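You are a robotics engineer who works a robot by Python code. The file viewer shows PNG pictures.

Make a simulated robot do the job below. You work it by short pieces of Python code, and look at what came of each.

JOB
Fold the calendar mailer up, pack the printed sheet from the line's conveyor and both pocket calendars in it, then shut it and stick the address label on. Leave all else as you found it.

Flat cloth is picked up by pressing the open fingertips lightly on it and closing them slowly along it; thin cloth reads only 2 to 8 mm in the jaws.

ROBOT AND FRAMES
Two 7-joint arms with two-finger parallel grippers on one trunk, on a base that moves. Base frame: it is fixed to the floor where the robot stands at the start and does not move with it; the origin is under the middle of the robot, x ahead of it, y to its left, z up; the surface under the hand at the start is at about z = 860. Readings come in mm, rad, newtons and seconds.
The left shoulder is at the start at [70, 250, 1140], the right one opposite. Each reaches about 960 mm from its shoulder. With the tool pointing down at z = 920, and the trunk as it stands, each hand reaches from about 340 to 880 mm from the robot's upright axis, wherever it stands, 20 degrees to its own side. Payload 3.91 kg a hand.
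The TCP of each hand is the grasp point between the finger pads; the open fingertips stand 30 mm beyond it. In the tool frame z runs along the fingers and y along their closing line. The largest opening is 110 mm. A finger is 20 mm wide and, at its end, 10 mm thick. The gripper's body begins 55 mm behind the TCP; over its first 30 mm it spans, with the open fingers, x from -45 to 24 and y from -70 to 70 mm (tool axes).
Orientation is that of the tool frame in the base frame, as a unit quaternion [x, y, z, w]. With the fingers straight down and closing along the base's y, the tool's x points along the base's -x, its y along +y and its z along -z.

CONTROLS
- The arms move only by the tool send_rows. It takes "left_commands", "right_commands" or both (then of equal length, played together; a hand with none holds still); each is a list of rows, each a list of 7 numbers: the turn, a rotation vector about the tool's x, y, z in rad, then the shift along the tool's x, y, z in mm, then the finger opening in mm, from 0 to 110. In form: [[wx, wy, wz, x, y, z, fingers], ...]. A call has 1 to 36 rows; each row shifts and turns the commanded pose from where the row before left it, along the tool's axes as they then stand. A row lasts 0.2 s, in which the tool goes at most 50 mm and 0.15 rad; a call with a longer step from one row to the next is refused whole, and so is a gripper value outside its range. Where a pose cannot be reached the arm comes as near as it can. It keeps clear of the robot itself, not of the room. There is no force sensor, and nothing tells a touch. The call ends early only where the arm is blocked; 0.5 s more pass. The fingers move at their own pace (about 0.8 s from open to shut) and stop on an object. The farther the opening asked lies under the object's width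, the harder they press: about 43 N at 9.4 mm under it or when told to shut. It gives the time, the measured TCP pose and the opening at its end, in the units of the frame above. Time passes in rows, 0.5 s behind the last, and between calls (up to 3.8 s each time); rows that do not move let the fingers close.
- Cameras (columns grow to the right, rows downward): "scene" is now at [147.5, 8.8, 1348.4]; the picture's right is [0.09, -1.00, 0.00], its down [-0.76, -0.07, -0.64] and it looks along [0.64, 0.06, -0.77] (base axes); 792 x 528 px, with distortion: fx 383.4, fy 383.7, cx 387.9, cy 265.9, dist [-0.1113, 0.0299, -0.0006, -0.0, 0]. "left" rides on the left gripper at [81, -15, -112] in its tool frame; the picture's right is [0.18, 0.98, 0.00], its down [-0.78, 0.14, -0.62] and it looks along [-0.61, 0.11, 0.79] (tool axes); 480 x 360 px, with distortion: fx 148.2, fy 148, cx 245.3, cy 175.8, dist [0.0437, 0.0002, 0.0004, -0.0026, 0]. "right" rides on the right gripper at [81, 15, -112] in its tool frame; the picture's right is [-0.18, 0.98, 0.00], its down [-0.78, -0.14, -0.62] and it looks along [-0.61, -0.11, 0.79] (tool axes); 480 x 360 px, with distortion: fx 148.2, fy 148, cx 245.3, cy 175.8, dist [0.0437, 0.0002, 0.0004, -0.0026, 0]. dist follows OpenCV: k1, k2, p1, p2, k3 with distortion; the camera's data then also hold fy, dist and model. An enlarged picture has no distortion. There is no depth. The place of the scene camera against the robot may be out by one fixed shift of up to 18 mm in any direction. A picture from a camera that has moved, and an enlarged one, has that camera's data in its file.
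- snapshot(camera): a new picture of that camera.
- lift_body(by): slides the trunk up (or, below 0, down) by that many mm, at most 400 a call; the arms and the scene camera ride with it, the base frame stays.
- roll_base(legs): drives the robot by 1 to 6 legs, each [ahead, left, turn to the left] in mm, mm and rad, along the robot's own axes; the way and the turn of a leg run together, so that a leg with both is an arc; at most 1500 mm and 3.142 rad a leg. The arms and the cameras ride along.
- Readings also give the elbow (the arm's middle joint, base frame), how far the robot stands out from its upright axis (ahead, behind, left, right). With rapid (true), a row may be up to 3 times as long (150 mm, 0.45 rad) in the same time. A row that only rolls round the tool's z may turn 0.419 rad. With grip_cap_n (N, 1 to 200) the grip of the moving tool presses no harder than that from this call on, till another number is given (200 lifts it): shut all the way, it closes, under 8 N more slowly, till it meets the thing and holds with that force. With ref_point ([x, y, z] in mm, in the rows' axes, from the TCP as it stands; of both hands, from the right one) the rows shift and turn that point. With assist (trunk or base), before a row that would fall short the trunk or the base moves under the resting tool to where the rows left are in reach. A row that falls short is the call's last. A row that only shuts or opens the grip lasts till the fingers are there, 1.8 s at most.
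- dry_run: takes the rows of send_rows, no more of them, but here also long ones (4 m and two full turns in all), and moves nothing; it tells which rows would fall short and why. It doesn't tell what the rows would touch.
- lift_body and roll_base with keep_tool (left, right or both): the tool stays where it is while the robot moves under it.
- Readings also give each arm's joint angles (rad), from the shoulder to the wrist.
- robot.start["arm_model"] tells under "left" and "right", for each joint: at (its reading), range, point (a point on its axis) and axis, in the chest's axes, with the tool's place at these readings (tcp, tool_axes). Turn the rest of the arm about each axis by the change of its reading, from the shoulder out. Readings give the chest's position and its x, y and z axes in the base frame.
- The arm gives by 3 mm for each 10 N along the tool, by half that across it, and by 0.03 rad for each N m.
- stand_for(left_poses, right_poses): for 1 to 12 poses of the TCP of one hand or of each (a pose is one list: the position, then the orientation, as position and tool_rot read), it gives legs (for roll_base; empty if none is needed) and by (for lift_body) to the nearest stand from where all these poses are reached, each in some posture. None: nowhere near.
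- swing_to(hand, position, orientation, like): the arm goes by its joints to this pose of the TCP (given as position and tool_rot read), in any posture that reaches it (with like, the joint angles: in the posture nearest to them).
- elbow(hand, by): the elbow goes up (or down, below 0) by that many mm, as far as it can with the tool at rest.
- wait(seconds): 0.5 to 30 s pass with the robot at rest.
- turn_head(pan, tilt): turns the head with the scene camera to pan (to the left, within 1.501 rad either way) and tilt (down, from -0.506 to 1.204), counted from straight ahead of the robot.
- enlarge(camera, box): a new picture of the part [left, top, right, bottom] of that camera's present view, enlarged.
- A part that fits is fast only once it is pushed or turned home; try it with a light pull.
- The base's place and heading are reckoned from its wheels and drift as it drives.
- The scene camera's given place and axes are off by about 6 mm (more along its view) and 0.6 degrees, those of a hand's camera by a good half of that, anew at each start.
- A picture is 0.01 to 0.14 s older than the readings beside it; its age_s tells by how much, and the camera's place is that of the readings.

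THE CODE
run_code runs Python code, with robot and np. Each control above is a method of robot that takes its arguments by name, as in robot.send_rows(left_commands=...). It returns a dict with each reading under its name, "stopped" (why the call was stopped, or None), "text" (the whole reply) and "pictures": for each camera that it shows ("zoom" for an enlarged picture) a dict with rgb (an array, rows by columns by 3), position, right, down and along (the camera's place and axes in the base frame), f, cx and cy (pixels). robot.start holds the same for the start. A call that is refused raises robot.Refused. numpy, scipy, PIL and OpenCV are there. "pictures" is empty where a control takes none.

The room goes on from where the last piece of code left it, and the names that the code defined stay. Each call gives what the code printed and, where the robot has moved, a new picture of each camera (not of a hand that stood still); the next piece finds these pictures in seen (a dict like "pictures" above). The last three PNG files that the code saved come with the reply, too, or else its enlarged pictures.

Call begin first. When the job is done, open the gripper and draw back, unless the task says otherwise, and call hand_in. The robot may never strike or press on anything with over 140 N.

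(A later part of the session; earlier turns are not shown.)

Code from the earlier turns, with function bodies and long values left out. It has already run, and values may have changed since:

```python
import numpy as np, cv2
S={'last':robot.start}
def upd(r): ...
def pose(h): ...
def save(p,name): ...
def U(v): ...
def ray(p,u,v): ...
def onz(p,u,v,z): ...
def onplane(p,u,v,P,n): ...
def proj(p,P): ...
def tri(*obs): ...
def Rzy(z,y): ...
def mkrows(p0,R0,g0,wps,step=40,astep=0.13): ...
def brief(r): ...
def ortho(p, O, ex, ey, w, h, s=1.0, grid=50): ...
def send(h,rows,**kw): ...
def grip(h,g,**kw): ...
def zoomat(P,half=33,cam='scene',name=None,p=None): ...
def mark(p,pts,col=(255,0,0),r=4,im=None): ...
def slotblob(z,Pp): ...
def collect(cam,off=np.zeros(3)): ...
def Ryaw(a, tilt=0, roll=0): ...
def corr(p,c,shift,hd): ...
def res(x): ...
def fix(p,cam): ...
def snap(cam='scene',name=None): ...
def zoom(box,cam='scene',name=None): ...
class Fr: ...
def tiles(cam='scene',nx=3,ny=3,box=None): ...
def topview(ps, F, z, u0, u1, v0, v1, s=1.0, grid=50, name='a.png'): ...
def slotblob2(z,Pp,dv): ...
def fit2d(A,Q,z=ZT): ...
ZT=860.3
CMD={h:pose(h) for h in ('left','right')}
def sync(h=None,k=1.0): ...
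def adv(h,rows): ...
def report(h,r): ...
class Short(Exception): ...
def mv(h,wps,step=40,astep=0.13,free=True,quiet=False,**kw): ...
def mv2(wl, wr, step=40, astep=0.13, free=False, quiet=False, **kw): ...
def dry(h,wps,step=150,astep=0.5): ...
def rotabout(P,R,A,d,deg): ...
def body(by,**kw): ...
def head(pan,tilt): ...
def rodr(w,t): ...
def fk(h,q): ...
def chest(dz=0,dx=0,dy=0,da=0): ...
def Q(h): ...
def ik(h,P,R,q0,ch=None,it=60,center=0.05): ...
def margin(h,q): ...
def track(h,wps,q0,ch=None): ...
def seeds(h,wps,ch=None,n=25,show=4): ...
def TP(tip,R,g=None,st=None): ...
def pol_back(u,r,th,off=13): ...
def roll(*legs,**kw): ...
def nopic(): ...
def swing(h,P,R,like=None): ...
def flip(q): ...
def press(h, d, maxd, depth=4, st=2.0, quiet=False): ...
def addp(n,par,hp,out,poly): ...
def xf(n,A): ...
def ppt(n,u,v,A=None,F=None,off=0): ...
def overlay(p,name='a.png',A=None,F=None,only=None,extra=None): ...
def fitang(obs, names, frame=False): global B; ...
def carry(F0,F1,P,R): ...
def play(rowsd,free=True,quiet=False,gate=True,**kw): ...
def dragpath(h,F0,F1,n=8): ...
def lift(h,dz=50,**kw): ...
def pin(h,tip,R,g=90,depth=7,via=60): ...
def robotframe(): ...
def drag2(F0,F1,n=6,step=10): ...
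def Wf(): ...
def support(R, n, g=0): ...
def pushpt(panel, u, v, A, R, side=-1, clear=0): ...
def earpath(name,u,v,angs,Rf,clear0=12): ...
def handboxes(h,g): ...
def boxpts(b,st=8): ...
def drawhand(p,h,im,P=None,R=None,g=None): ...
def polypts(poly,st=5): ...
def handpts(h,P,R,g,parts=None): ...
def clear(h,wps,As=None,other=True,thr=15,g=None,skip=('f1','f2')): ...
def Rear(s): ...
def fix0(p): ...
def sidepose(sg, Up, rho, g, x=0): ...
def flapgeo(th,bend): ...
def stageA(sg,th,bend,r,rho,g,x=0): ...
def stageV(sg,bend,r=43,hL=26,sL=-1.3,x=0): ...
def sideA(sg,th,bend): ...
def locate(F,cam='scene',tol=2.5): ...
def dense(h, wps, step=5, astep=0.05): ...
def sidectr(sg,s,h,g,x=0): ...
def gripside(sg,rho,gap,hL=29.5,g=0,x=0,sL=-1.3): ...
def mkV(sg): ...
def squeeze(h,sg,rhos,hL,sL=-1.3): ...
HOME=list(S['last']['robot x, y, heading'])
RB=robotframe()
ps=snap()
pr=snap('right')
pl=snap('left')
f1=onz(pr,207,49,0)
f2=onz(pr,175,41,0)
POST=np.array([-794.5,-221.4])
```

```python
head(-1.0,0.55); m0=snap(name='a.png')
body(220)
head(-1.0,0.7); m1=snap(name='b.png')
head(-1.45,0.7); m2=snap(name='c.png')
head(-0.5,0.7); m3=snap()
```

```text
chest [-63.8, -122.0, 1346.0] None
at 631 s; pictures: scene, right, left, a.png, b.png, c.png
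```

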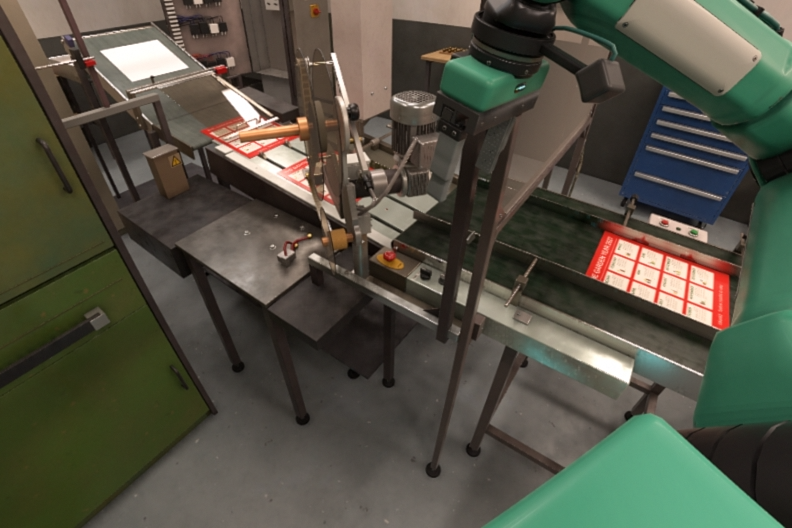

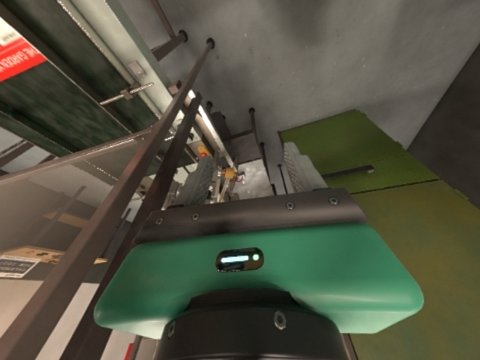

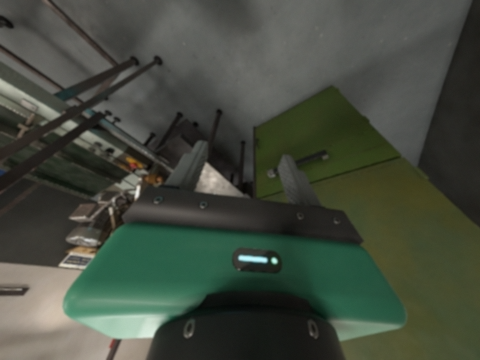

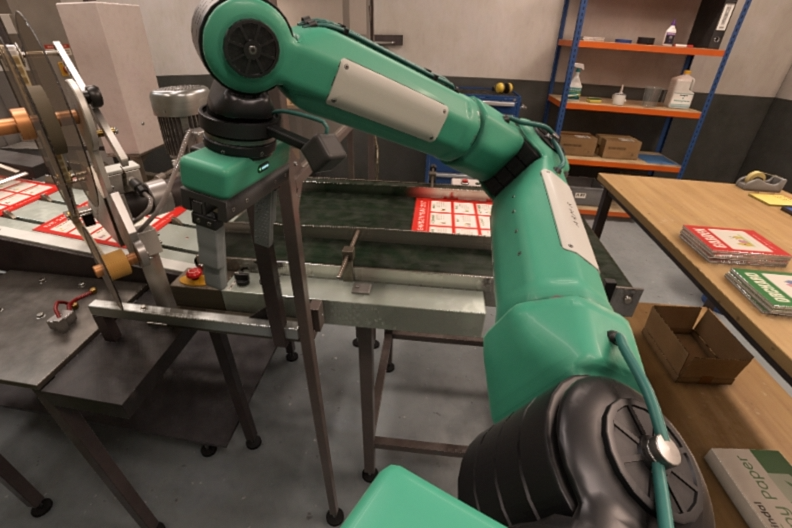

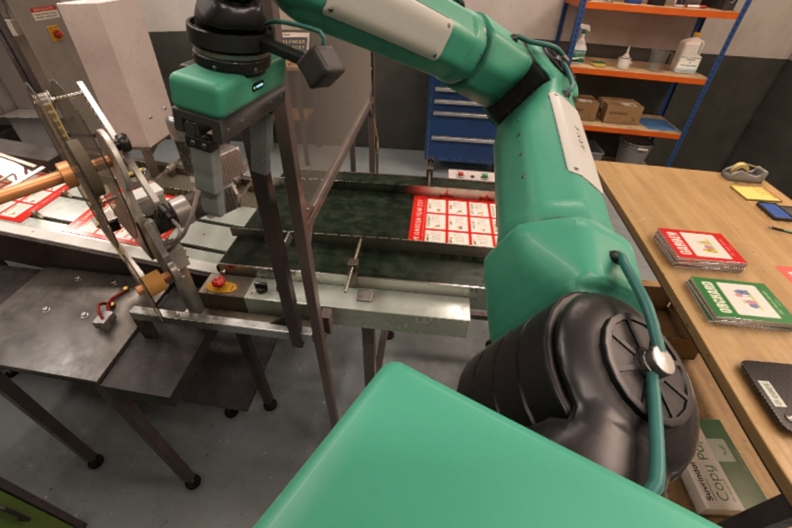

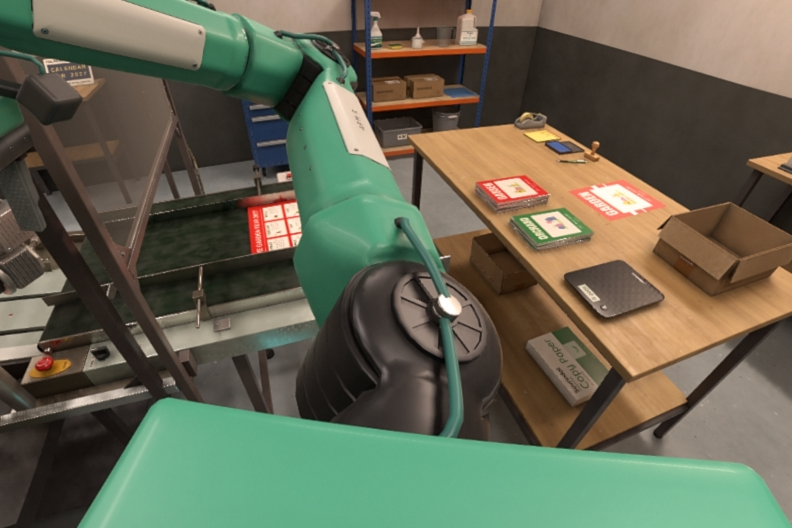

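```python
head(-1.0,0.7)
zs=zoom([380,150,520,270],name='b.png')
t=tri((m0,416,197),(m1,413,195),(m3,604,229)); print(t)
ZB=t[0][2]
HF=Fr(HOME[:2],HOME[2]+np.pi,0)
topview([m3,m2,m1],HF,ZB,300,1900,-1100,900,0.6,grid=100,name='a.png')
print('post',HF.inv([*POST,0]))
```

```text
(array([-1318.157,    81.319,   904.822]), [2.2, 2.2, 2.3])
post [696.952 250.216   0.   ]
at 632 s; pictures: scene, b.png, a.png
```

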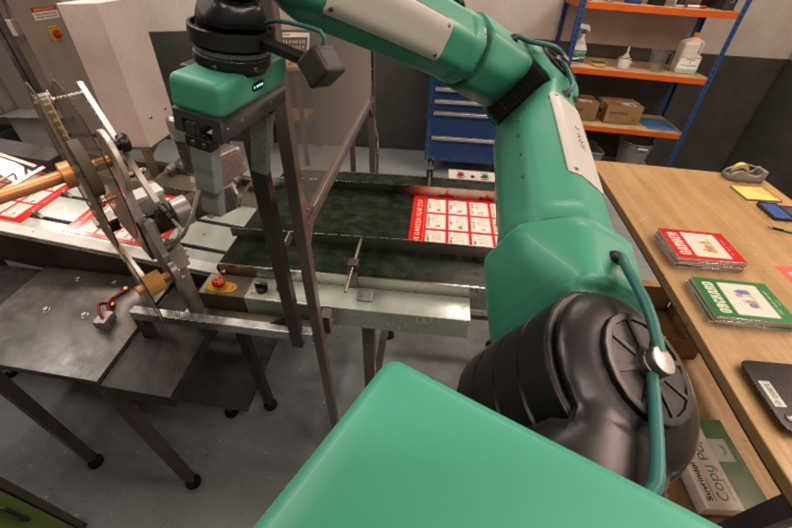

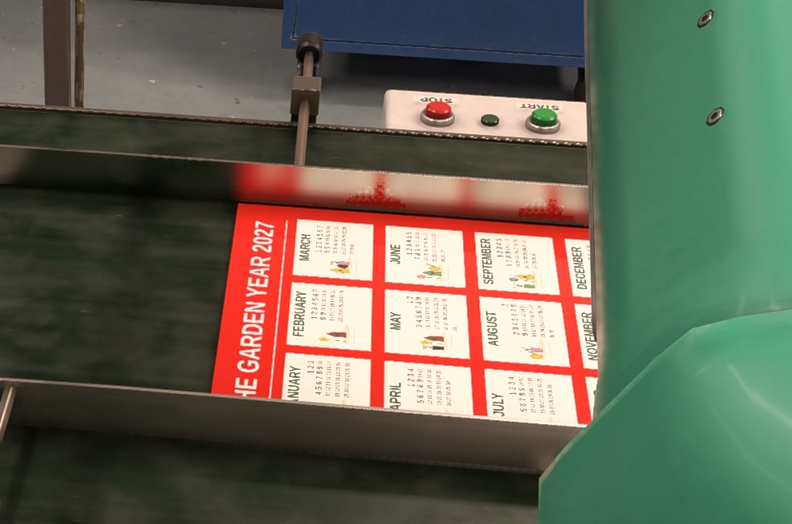

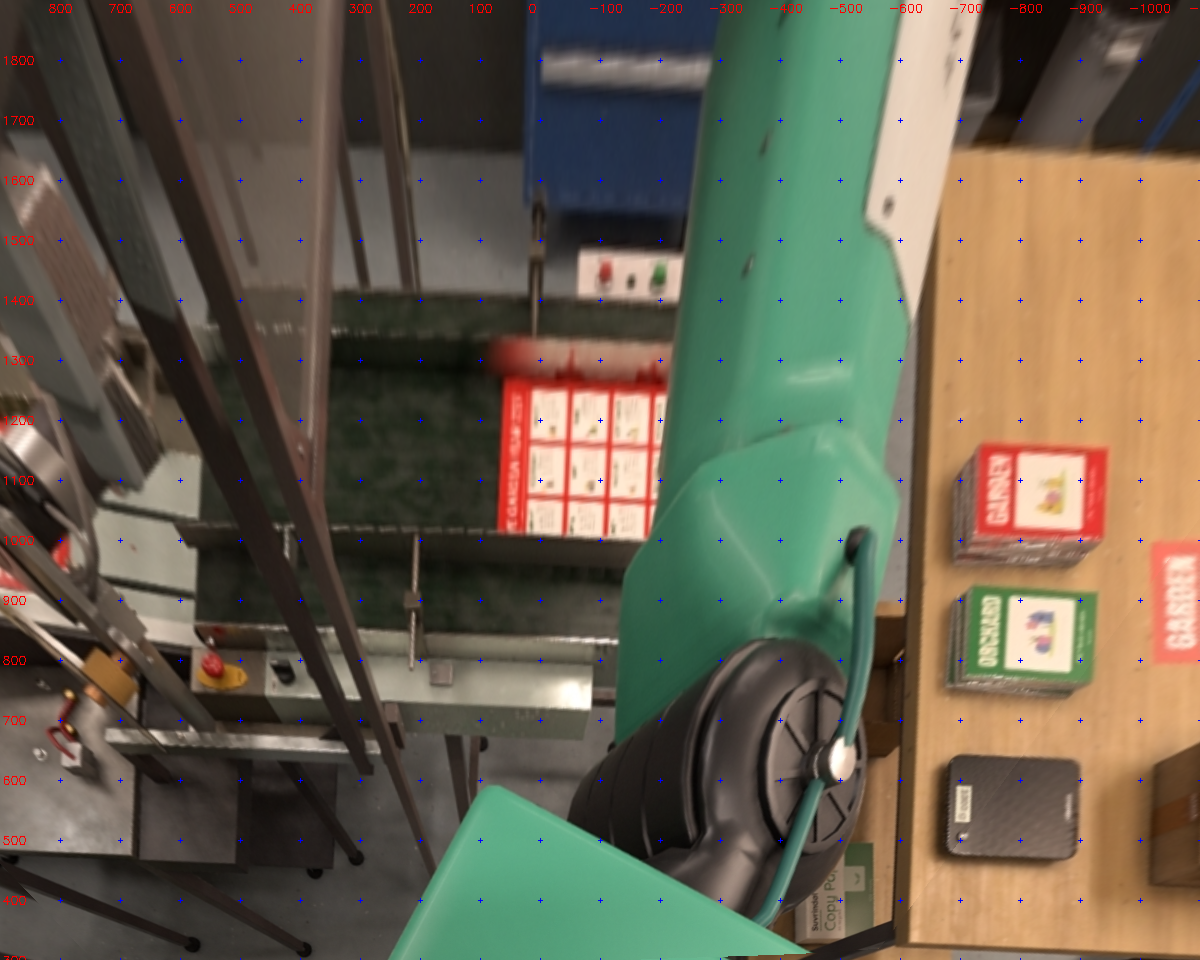

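```python
def goto(x,y,a,**kw):
    RB=robotframe(); d=RB.inv([x,y,0]); da=(a-RB.a+np.pi)%(2*np.pi)-np.pi
    return roll([d[0],d[1],da],**kw)
roll([0,0,-1.06])
head(-0.15,0.65)
m4=snap()
z=zoom([300,150,640,380],name='b.png')
T4=tiles(box=(200,100,700,400),nx=2,ny=2)
topview(T4,HF,ZB,600,1550,-800,400,1.0,grid=50,name='a.png');
```

```text
base [-56.7, -116.2, 2.92] None
at 637 s; pictures: scene, right, left, b.png, a.png
```

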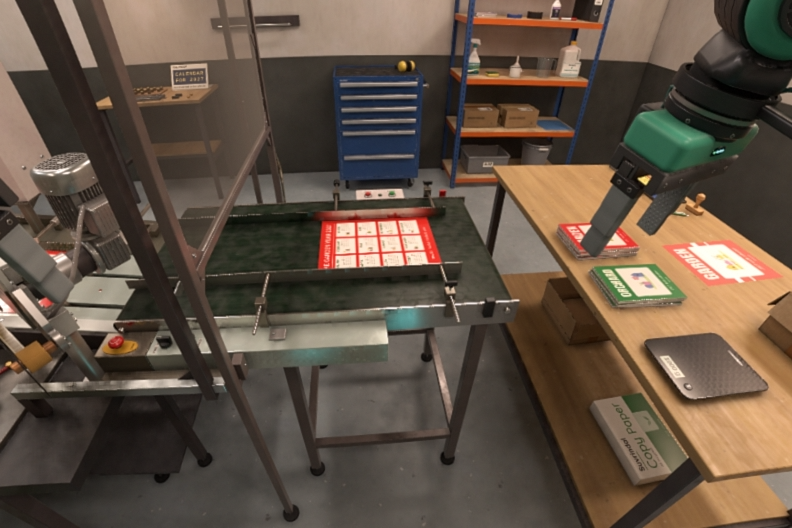

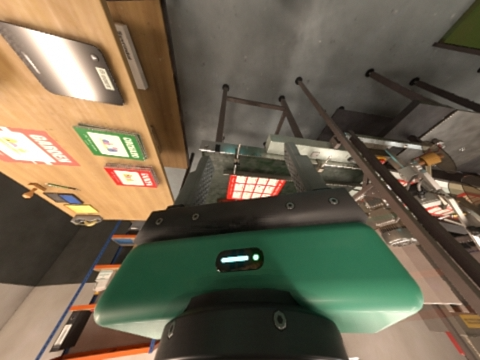

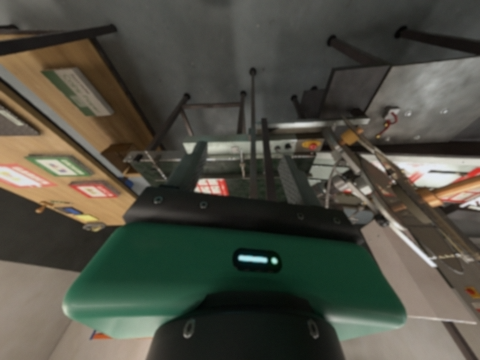

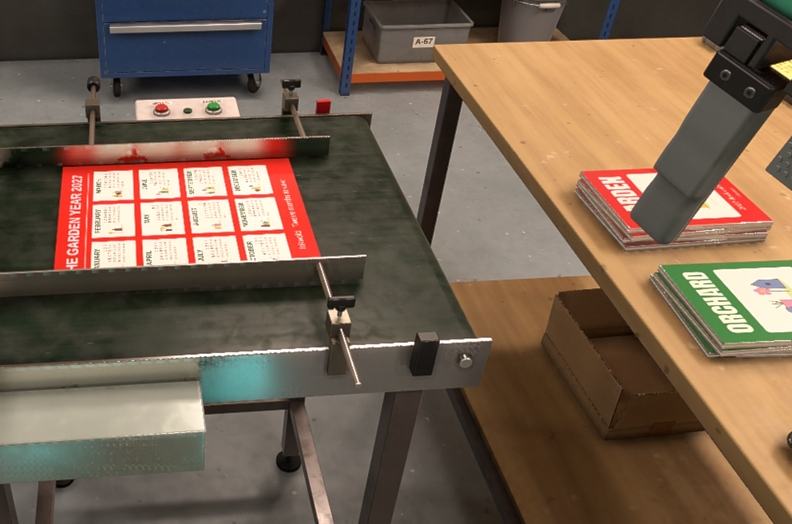

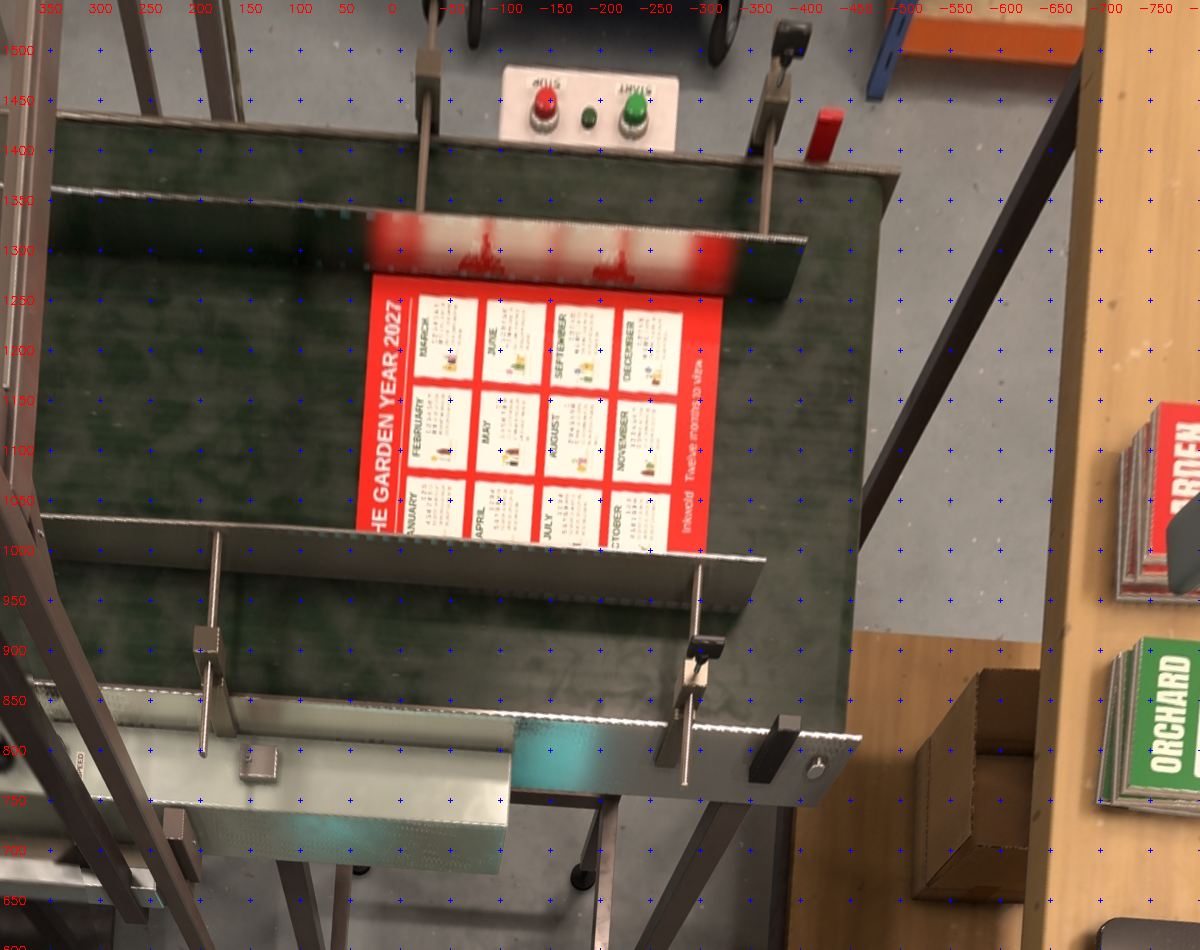

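```python
RB=robotframe(); print('post in robot frame',RB.inv([*POST,0]), RB.inv(onz(m4,291,514,0)))
print('legs',[HF.inv(onz(m4,*a,0)).round(0) for a in ((291,514),(317,470),(447,460),(427,358))])
for q in ([0.3,0,0,2.1,0,-0.3,1.57],[0.2,0.1,-0.5,2.2,0,-0.2,1.57],[0.0,0.05,-0.6,2.2,0.3,-0.5,1.2],[-0.2,0.05,-0.4,2.3,0.2,-0.7,1.4]):
    p,R,pts,_=fk('left',q); print(q,'tcp',p.round(0),'z',R[:,2].round(2),'x',R[:,0].round(2),'elbow',pts[3].round(0),'wrist',pts[5].round(0))
```

```text
post in robot frame [ 696.903  264.087 -860.3  ] [ 715.205  268.664 -860.3  ]
legs [array([715., 255.,   0.]), array([871., 153.,   0.]), array([ 832., -377.,    0.]), array([1365., -419.,    0.])]
[0.3, 0, 0, 2.1, 0, -0.3, 1.57] tcp [632. 249. -18.] z [ 0.86 -0.    0.51] x [ 0. -1. -0.] elbow [ 204.  250. -375.] wrist [ 468.  249. -115.]
[0.2, 0.1, -0.5, 2.2, 0, -0.2, 1.57] tcp [527.  21. -50.] z [ 0.71 -0.48  0.52] x [-0.45 -0.87 -0.18] elbow [ 163.  280. -386.] wrist [ 393.  111. -149.]
[0.0, 0.05, -0.6, 2.2, 0.3, -0.5, 1.2] tcp [ 478.  -56. -184.] z [ 0.73 -0.68  0.11] x [-0.66 -0.74 -0.17] elbow [  84.  258. -399.] wrist [ 339.   73. -206.]
[-0.2, 0.05, -0.4, 2.3, 0.2, -0.7, 1.4] tcp [ 472.   42. -255.] z [ 0.85 -0.51 -0.16] x [-0.51 -0.86  0.03] elbow [   6.  262. -395.] wrist [ 311.  138. -226.]
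at 637 s; pictures: none, as the robot has not moved
```

```python
def simswing(h,q1,q0=None,n=7):
    q0=Q(h) if q0 is None else q0; c,C=chest(); RB=robotframe()
    for s in np.linspace(0,1,n):
        p,R,pts,_=fk(h,q0+(np.array(q1)-q0)*s); f=lambda a:(RB.inv(c+C@a)+[0,0,ZT]).round(0)
        print(' tcp',f(p),'wrist',f(pts[5]),'elbow',f(pts[3]))
def swingq(h,q):
    c,C=chest(); p,R,_,_=fk(h,np.array(q,float)); return swing(h,c+C@p,C@R,q)
qh=[-0.35,0.12,0,1.3,0.6,-0.3,1.2]
simswing('left',qh)
qm=[0.6,0.7,-0.9,2.25,1.0,-0.8,1.0]
print(); simswing('left',qm,n=4); print(); simswing('left',qh,np.array(qm),n=5)
```

```text
tcp [ 423.  265. 1391.] wrist [ 385.  276. 1577.] elbow [ 240.  598. 1466.]
 tcp [ 523.  184. 1354.] wrist [ 471.  245. 1526.] elbow [ 324.  562. 1402.]
 tcp [ 608.  116. 1294.] wrist [ 547.  228. 1435.] elbow [ 369.  518. 1289.]
 tcp [ 678.   93. 1195.] wrist [ 596.  232. 1297.] elbow [ 350.  469. 1154.]
 tcp [ 703.  129. 1028.] wrist [ 588.  255. 1110.] elbow [ 263.  416. 1034.]
 tcp [618. 208. 800.] wrist [479. 288. 902.] elbow [121. 360. 964.]
 tcp [366. 296. 591.] wrist [246. 316. 737.] elbow [-44. 302. 967.]

 tcp [ 423.  265. 1391.] wrist [ 385.  276. 1577.] elbow [ 240.  598. 1466.]
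 tcp [ 483.  170. 1282.] wrist [ 438.  229. 1457.] elbow [ 318.  570. 1373.]
 tcp [ 489.   76. 1189.] wrist [ 444.  196. 1330.] elbow [ 334.  536. 1234.]
 tcp [ 468.   19. 1129.] wrist [ 408.  180. 1211.] elbow [ 262.  500. 1094.]

 tcp [ 468.   19. 1129.] wrist [ 408.  180. 1211.] elbow [ 262.  500. 1094.]
 tcp [ 560.   50. 1066.] wrist [ 459.  198. 1130.] elbow [ 211.  454. 1029.]
 tcp [601. 123. 940.] wrist [ 467.  237. 1011.] elbow [138. 405. 982.]
 tcp [546. 216. 765.] wrist [401. 283. 868.] elbow [ 50. 354. 960.]
 tcp [366. 296. 591.] wrist [246. 316. 737.] elbow [-44. 302. 967.]
at 637 s; pictures: none, as the robot has not moved
```

```python
CF=Fr(HF.c,HF.a-0.055,0)
g=HF.p(0,-190,0); goto(g[0],g[1],CF.a)
print('post',robotframe().inv([*POST,0]))
swingq('left',qm)
swingq('left',(np.array(qm)+qh)/2)
swingq('left',qh)
print(S['last']['stands out'])
head(0,0.65)
```

```text
base [-22.8, 62.6, 2.873] None
post [ 668.665  478.607 -860.3  ]
left B [ 161.6 1136.2  268.5] err [-0.6 -1.1  0. ] rot [-0.002 -0.    -0.002] gap 80.4 q [ 0.81  0.79 -1.14  2.26  0.94 -0.65  1.18] t 642.4
left B [  56.1 1268.4   78.1] err [ 0.8 -0.1 -0.1] rot [-0.004  0.001  0.002] gap 80.4 q [ 0.11  0.4  -0.44  1.78  0.79 -0.56  1.09] t 644.7
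left B [-114.3 1032.1 -269.1] err [0.4 0.1 0.3] rot [0.001 0.007 0.001] gap 80.4 q [-0.35  0.11  0.02  1.31  0.61 -0.3   1.17] t 647.0
[461.0, 290.0, 367.0, 688.0]
at 648 s; pictures: scene, right, left
```

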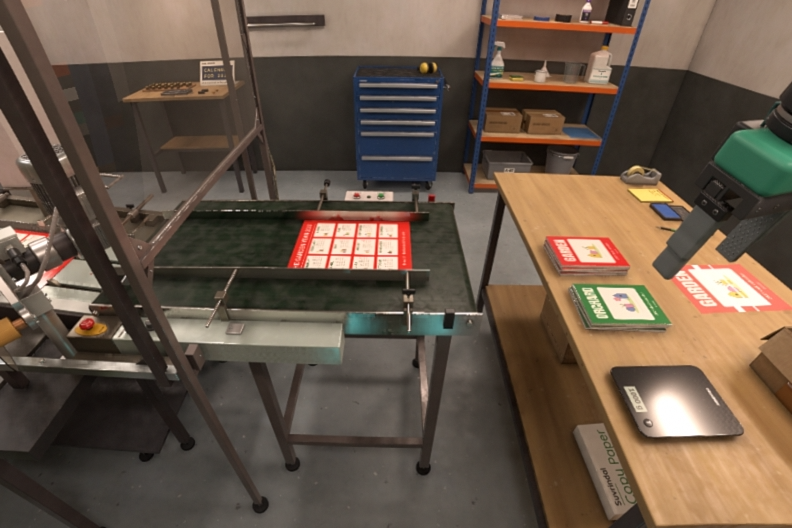

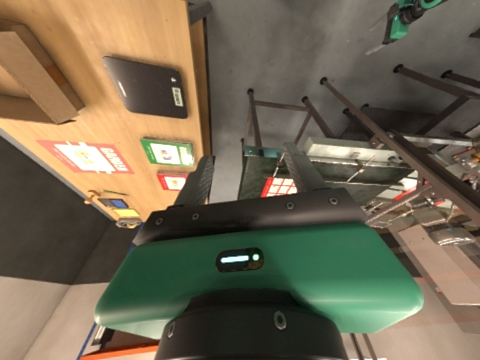

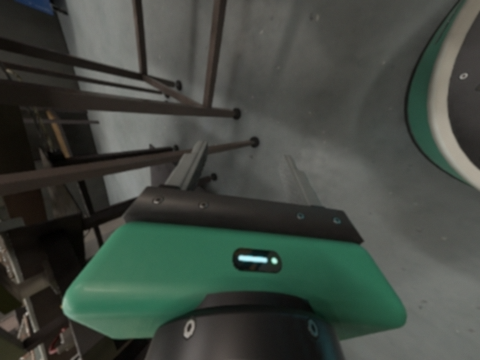

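```python
swingq('left',[-0.45,0.11,0.0,0.95,0.6,-0.2,1.2])
RB=robotframe(); m5=snap(); print(S['last']['stands out'],RB.inv(pose('left')[0]))
for nm,a,z_ in (('post',(260,505),0),('legL',(292,465),0),('legR',(424,469),0),('tableedge near',(640,500),860),('tableedge far',(496,175),860),('cover',(344,348),890),('plate',(483,314),910)):
    print(nm,(RB.inv(onz(m5,*a,z_))+[0,0,ZT]).round(0))
print(tri((m4,387,346),(m5,344,348),(m1,470,322)))
```

```text
left B [-134.   806.2 -390.5] err [ 0.5 -0.2  1.5] rot [ 0.001 -0.005  0.002] gap 80.4 q [-0.46  0.1   0.02  0.96  0.65 -0.2   1.14] t 649.4
[462.0, 290.0, 376.0, 688.0] [ 135.089  312.971 -390.5  ]
post [691. 487.   0.]
legL [852. 393.   0.]
legR [ 845. -144.    0.]
tableedge near [ 403. -442.  860.]
tableedge far [1743. -468.  860.]
cover [729. 107. 890.]
plate [ 822. -224.  910.]
(array([-842.667,  162.241,  781.658]), [5.5, 2.6, 3.8])
at 649 s; pictures: scene, left
```

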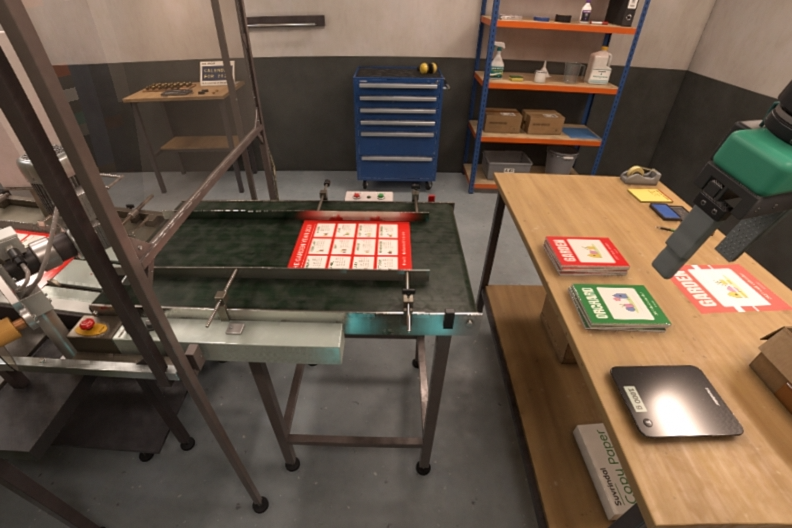

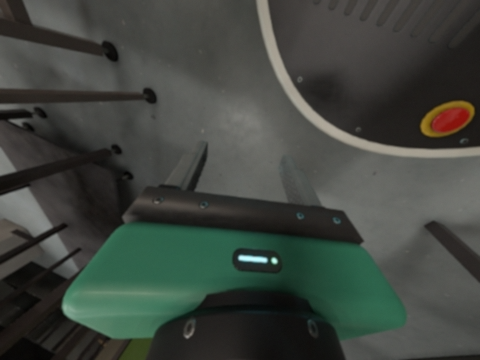

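```python
roll([380,-20,0])
head(-0.1,0.8)
m6=snap(); RB=robotframe(); CB=Fr(RB.c,RB.a,0)
T6=tiles(box=(200,120,620,420),nx=2,ny=2)
topview(T6,CB,ZB,400,1150,-550,400,1.3,grid=50,name='a.png');
```

```text
base [-379.0, 183.4, 2.866] None
at 653 s; pictures: scene, right, left, a.png
```

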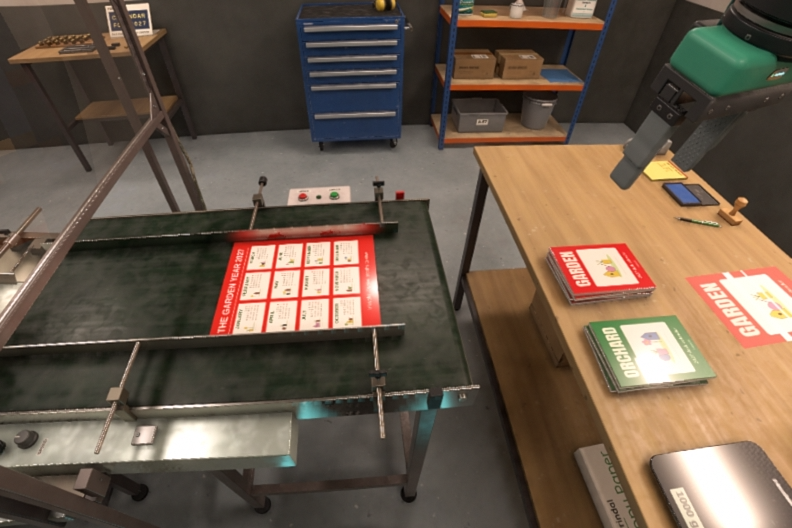

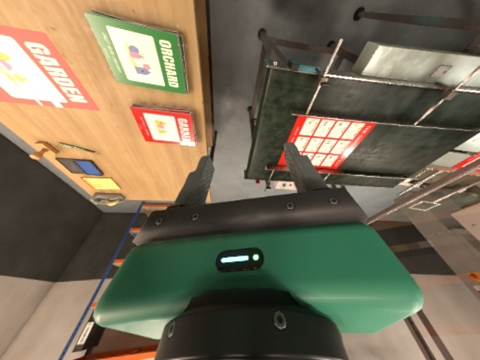

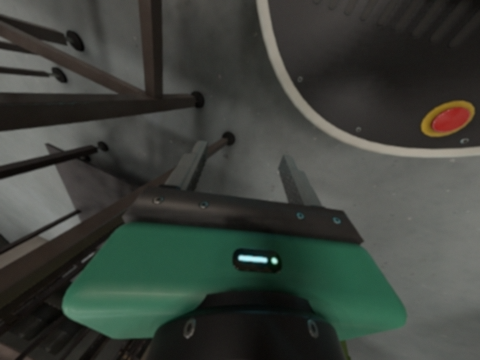

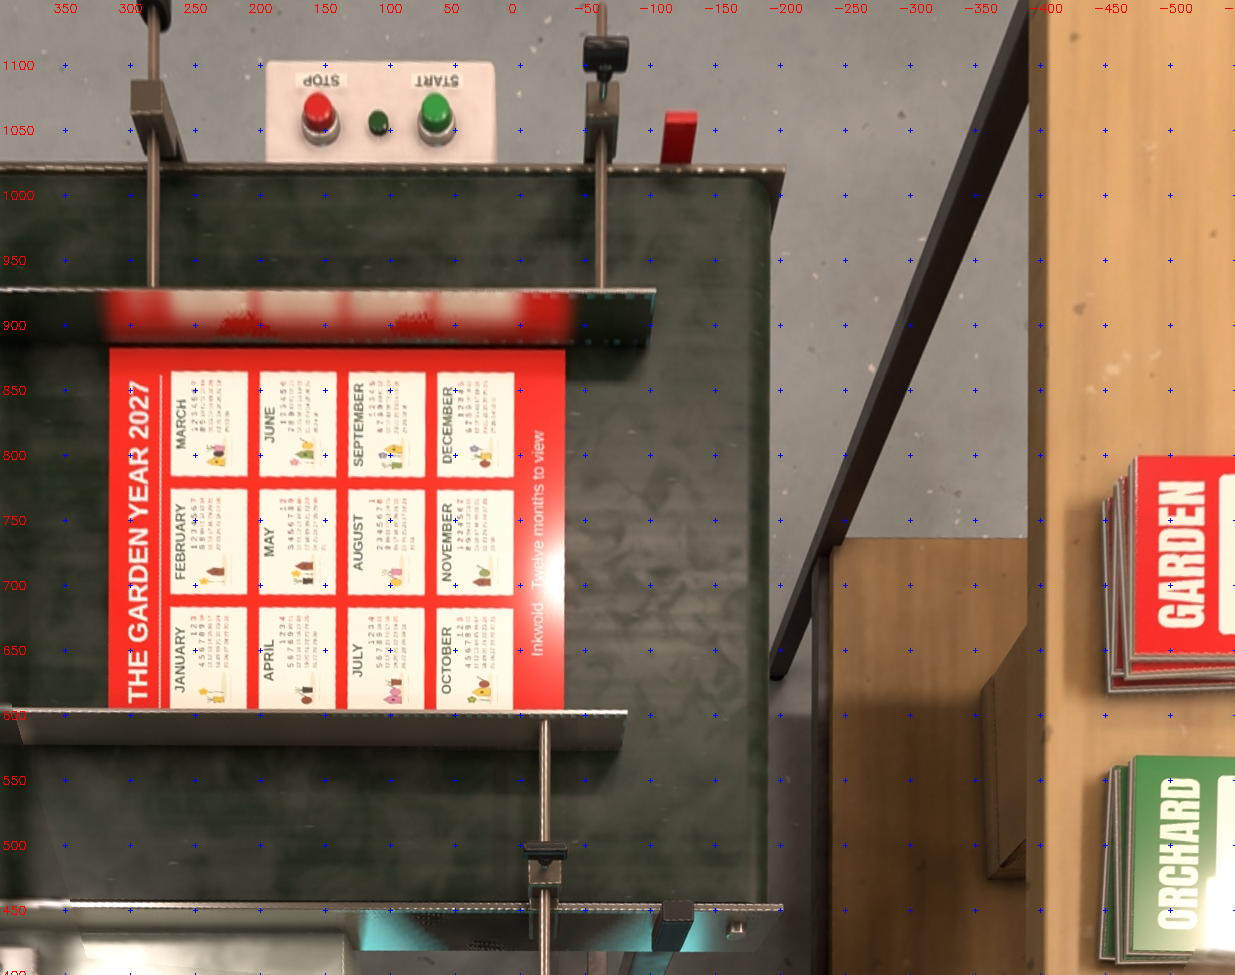

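```python
def rep(h,F):
    P,R=pose(h); p,Rc=CMD[h]; print(h,'tip',F.inv(P+30*R[:,2]).round(1),'err',((P-p)@F.R).round(1),'gap',S['last'][h+'_finger_gap'],'q',Q(h).round(2))
RS=CB.R@Ryaw(np.radians(55),0.3)
mv('right',[TP(CB.p(600,-150,1200),CB.R@Ryaw(0.6,0.3),90),TP(CB.p(733,70,1000),RS)],quiet=True)
pr=snap('right'); zz=zoom([100,0,400,200],'right',name='a.png'); rep('right',CB)
z6=zoomat(CB.p(733,70,905),110,name='b.png')
```

```text
right tip [735.8  70.4 995.9] err [ 1.4  0.3 -2. ] gap 90.0 q [ 1.38  0.09 -1.62  1.02  1.44 -1.11 -0.02]
at 657 s; pictures: scene, right, a.png, b.png
```

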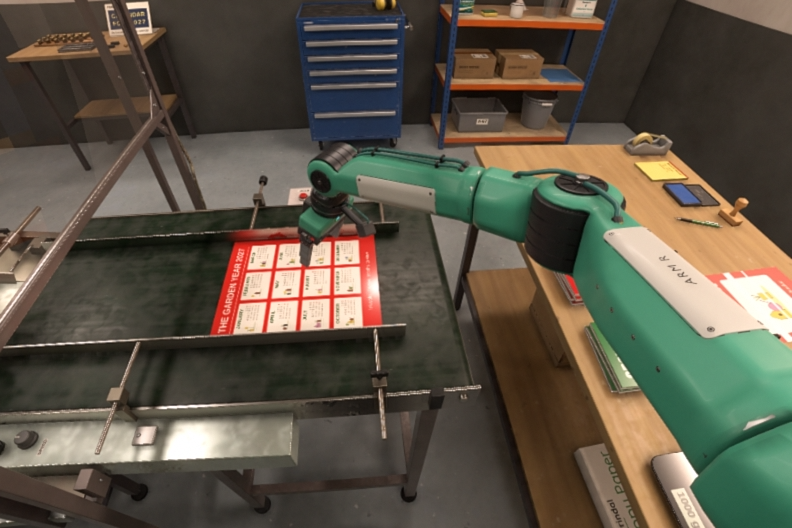

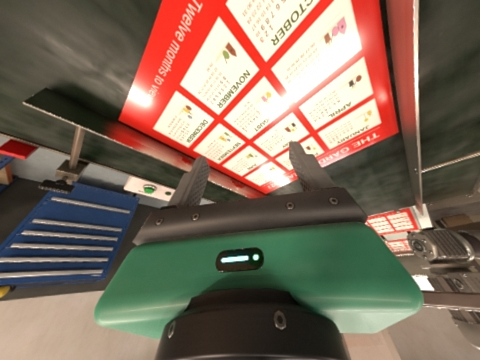

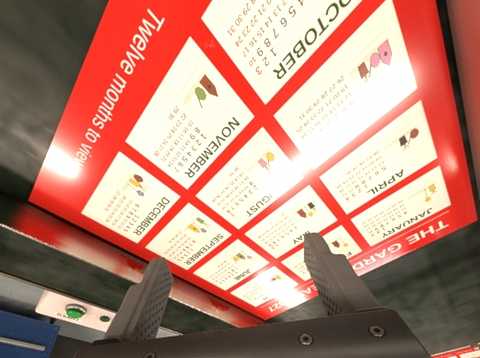

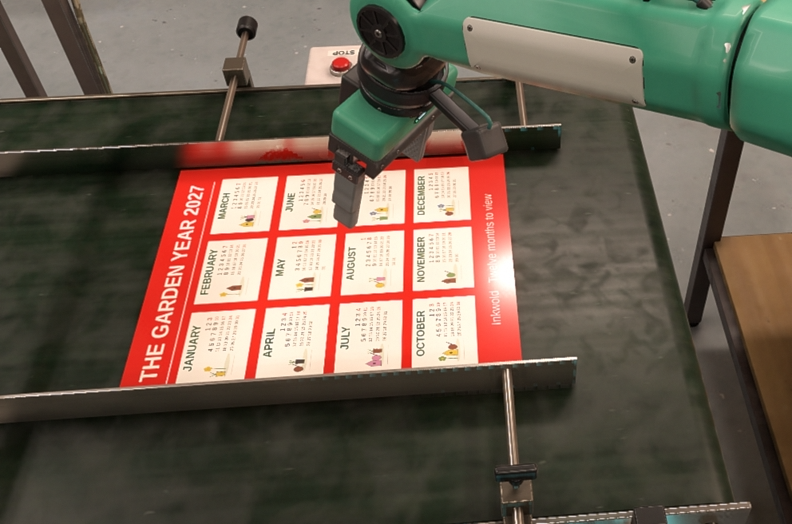

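```python
t=tri((zz,28,200),(z6,502,153)); print(CB.inv(t[0]),t[1]); ZB=t[0][2]
print(CB.inv(onz(zz,478,221,ZB)),CB.inv(onz(z6,179,170,ZB)))
mv('right',[TP(CB.p(733,65,ZB+14),RS)],step=20,quiet=True)
press('right',[0,0,-1],24,2.5,st=1.5,quiet=True); rep('right',CB)
p,R=CMD['right']
mv('right',[(p+CB.d(0,-40,0),R)],step=5,free=False,quiet=True); rep('right',CB)
z7=zoomat(CB.p(733,70,905),110,name='b.png')
```

```text
[ 693.162  -25.194 1074.348] [0.5, 0.5]
[ 641.238   37.992 1074.348] [ 692.936  234.82  1074.348]
right tip [ 734.    67.  1066.2] err [0.7 1.3 2. ] gap 90.0 q [ 1.47  0.13 -1.59  1.09  1.49 -1.19  0.01]
right tip [ 734.9   26.1 1064.5] err [1.6 0.4 0.3] gap 90.0 q [ 1.46  0.22 -1.58  1.17  1.49 -1.2  -0.01]
at 669 s; pictures: scene, right, b.png
```

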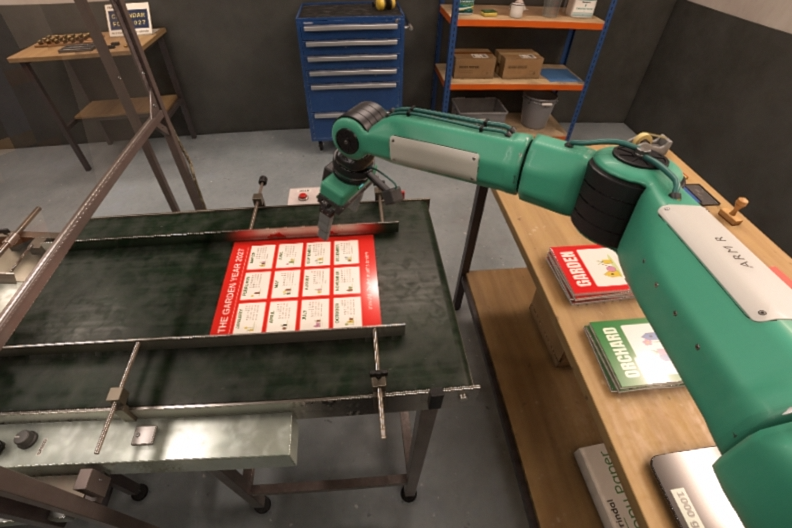

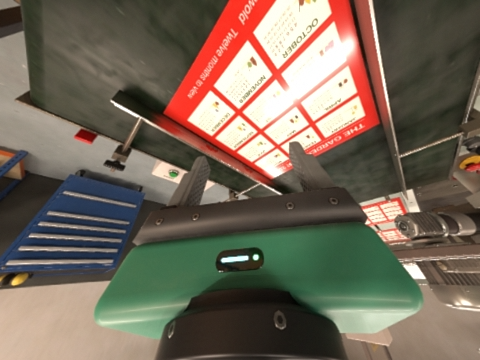

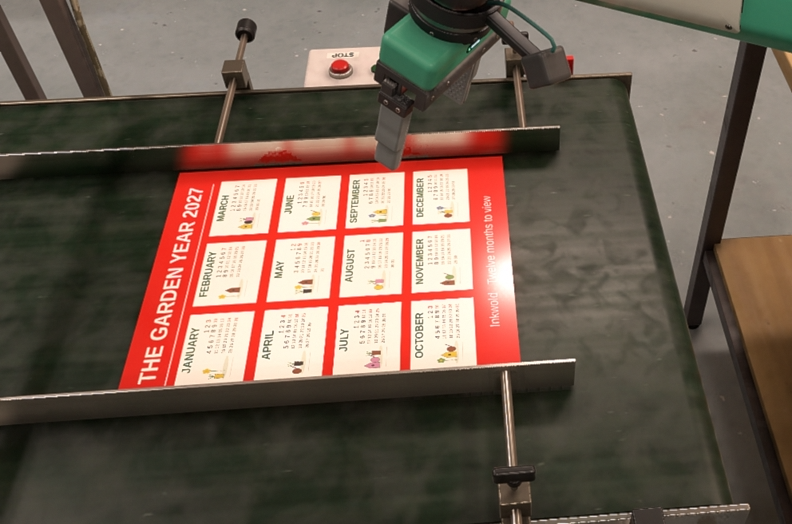

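```python
t=tri((m6,374,235),(m5,411,220),(m4,427,217),(zz,28,200)); print(CB.inv(t[0]),t[1])
t=tri((m6,234,242),(m5,304,221),(m4,322,221),(m0,416,197)); print(CB.inv(t[0]),t[1])
for z_ in (890,900,910): print(z_,CB.inv(onz(zz,478,221,z_)).round(0),CB.inv(onz(z6,179,170,z_)).round(0))
ZB=903
mv('right',[TP(CB.p(733,65,ZB+24),RS)],step=20,quiet=True)
lag=press('right',[0,0,-1],34,3.5,st=1.5,quiet=True); print(lag); rep('right',CB)
```

```text
[868.228 -37.506 914.898] [0.6, 4.3, 7.4, 9.3]
[920.701 335.274 880.961] [7.1, 4.3, 11.5, 20.1]
890 [574. 332. 890.] [900. 325. 890.]
900 [578. 316. 900.] [889. 320. 900.]
910 [581. 300. 910.] [878. 315. 910.]
3.800000000000068
right tip [734.4  66.1 917.4] err [ 0.9 -0.1  3.9] gap 90.0 q [ 1.27  0.05 -1.65  0.9   1.41 -1.01 -0.08]
at 676 s; pictures: scene, right
```

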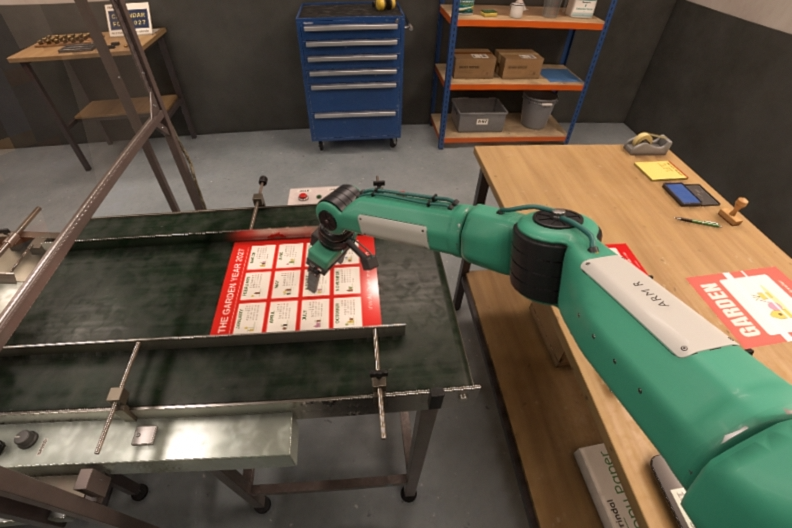

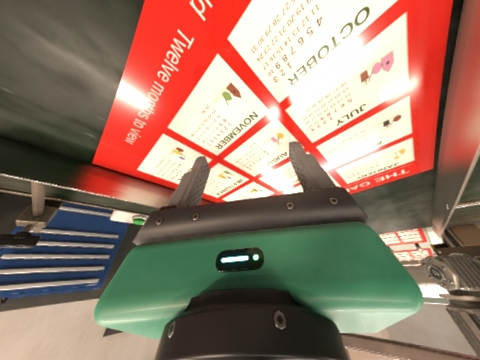

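```python
for i in range(8):
    p,R=CMD['right']; mv('right',[(p+[0,0,-2],R)],free=False,quiet=True); rep('right',CB)
    if (pose('right')[0]-CMD['right'][0])[2]>5.5: break
zoom([170,110,340,200],'right',name='a.png');
```

```text
right tip [733.9  67.7 913.8] err [0.4 1.4 2.3] gap 90.0 q [ 1.27  0.05 -1.65  0.9   1.41 -1.01 -0.09]
right tip [733.5  67.8 911.9] err [0.1 1.5 2.4] gap 90.0 q [ 1.26  0.05 -1.65  0.89  1.41 -1.   -0.09]
right tip [733.9  67.2 910.9] err [0.4 1.  3.4] gap 90.0 q [ 1.26  0.05 -1.65  0.89  1.41 -1.   -0.09]
right tip [734.1  67.6 909.2] err [0.6 1.4 3.7] gap 90.0 q [ 1.26  0.04 -1.65  0.88  1.41 -1.   -0.09]
right tip [733.5  67.4 906.1] err [0.2 1.1 2.6] gap 90.0 q [ 1.25  0.05 -1.65  0.89  1.41 -1.   -0.09]
right tip [733.6  67.5 905.9] err [0.2 1.3 4.4] gap 90.0 q [ 1.25  0.04 -1.65  0.88  1.41 -1.   -0.1 ]
right tip [733.6  67.4 905.8] err [0.2 1.1 6.3] gap 90.0 q [ 1.25  0.04 -1.65  0.88  1.41 -1.   -0.1 ]
at 679 s; pictures: scene, right, a.png
```

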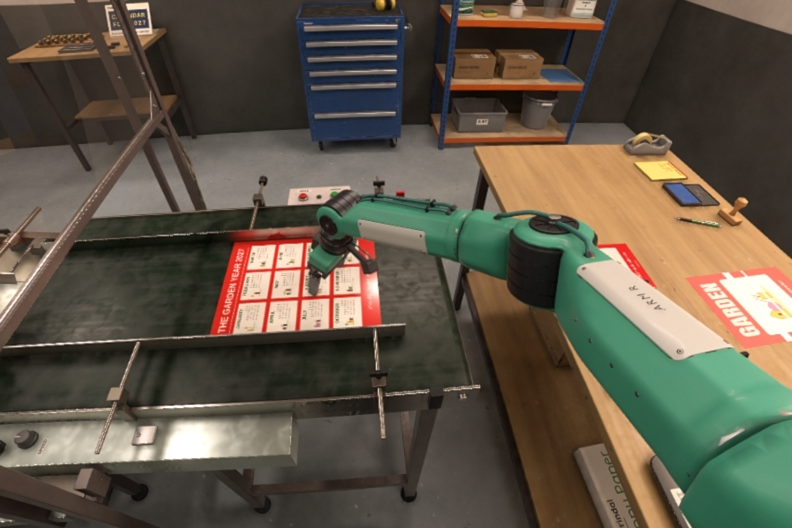

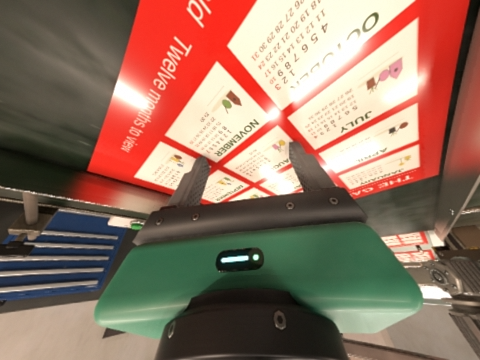

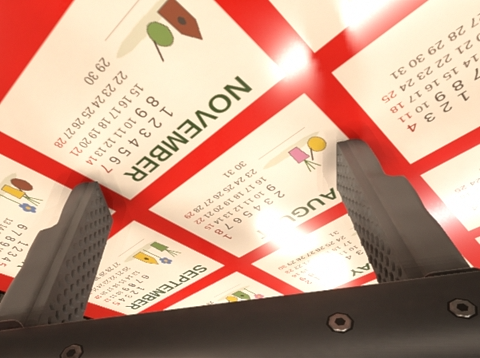

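```python
ZB=903
p,R=CMD['right']
mv('right',[(p+CB.d(0,0,1),R),(p+CB.d(0,-40,1),R)],step=5,free=False,quiet=True); rep('right',CB)
T=tiles(box=(180,200,500,360),nx=1,ny=1)
topview(T,CB,ZB,550,950,-300,350,1.3,grid=50,name='a.png');
```

```text
right tip [734.5  29.1 906. ] err [1.  2.7 5.4] gap 90.0 q [ 1.26  0.14 -1.66  0.96  1.42 -0.98 -0.11]
at 681 s; pictures: scene, right, a.png
```

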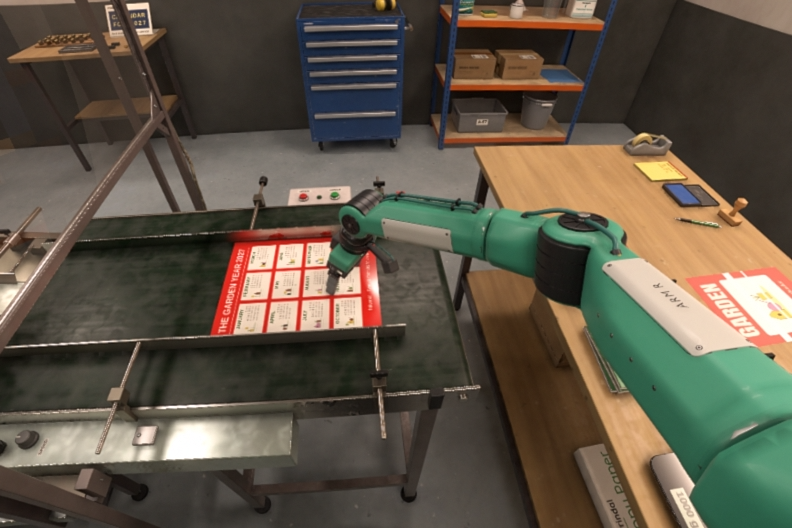

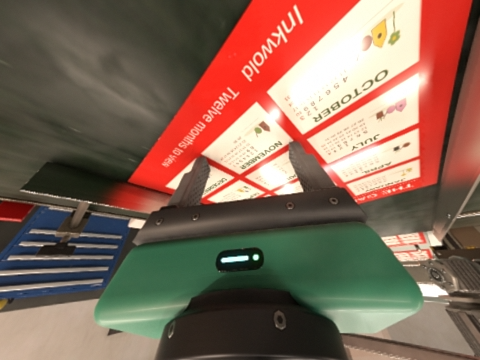

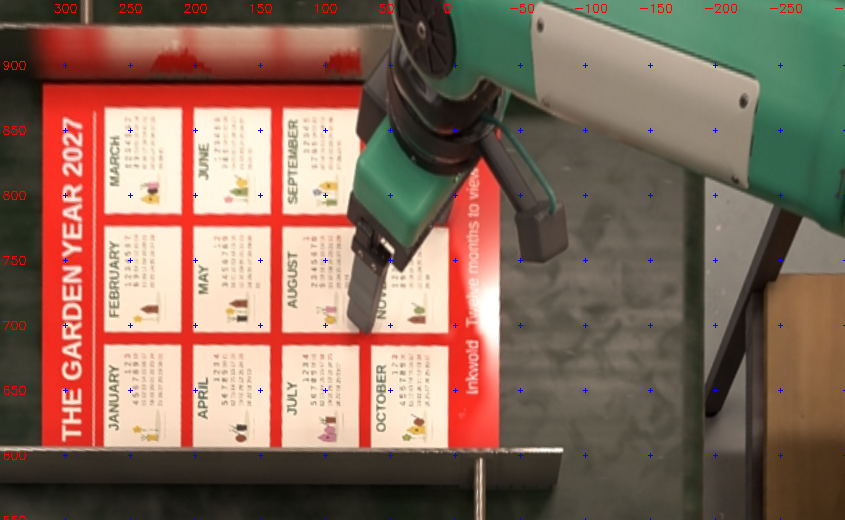

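```python
lift('right',40,quiet=True)
RV=CB.R@Ryaw(np.radians(80),0.75)
mv('right',[TP(CB.p(733,10,ZB+40),RV,90)],quiet=True); rep('right',CB)
print(CB.inv(snap('right')['position']))
zoomat(CB.p(733,-35,ZB),30,'right',name='a.png')
zoomat(CB.p(880,-35,ZB),30,'right',name='b.png')
zoomat(CB.p(590,-35,ZB),30,'right',name='c.png');
```

```text
right tip [733.2   9.2 942.9] err [ 0.1 -0.4 -0.1] gap 90.0 q [ 1.11  0.33 -1.37  1.05  1.77 -0.86 -0.96]
[ 692.955 -146.253  992.763]
at 684 s; pictures: scene, right, a.png, b.png, c.png
```

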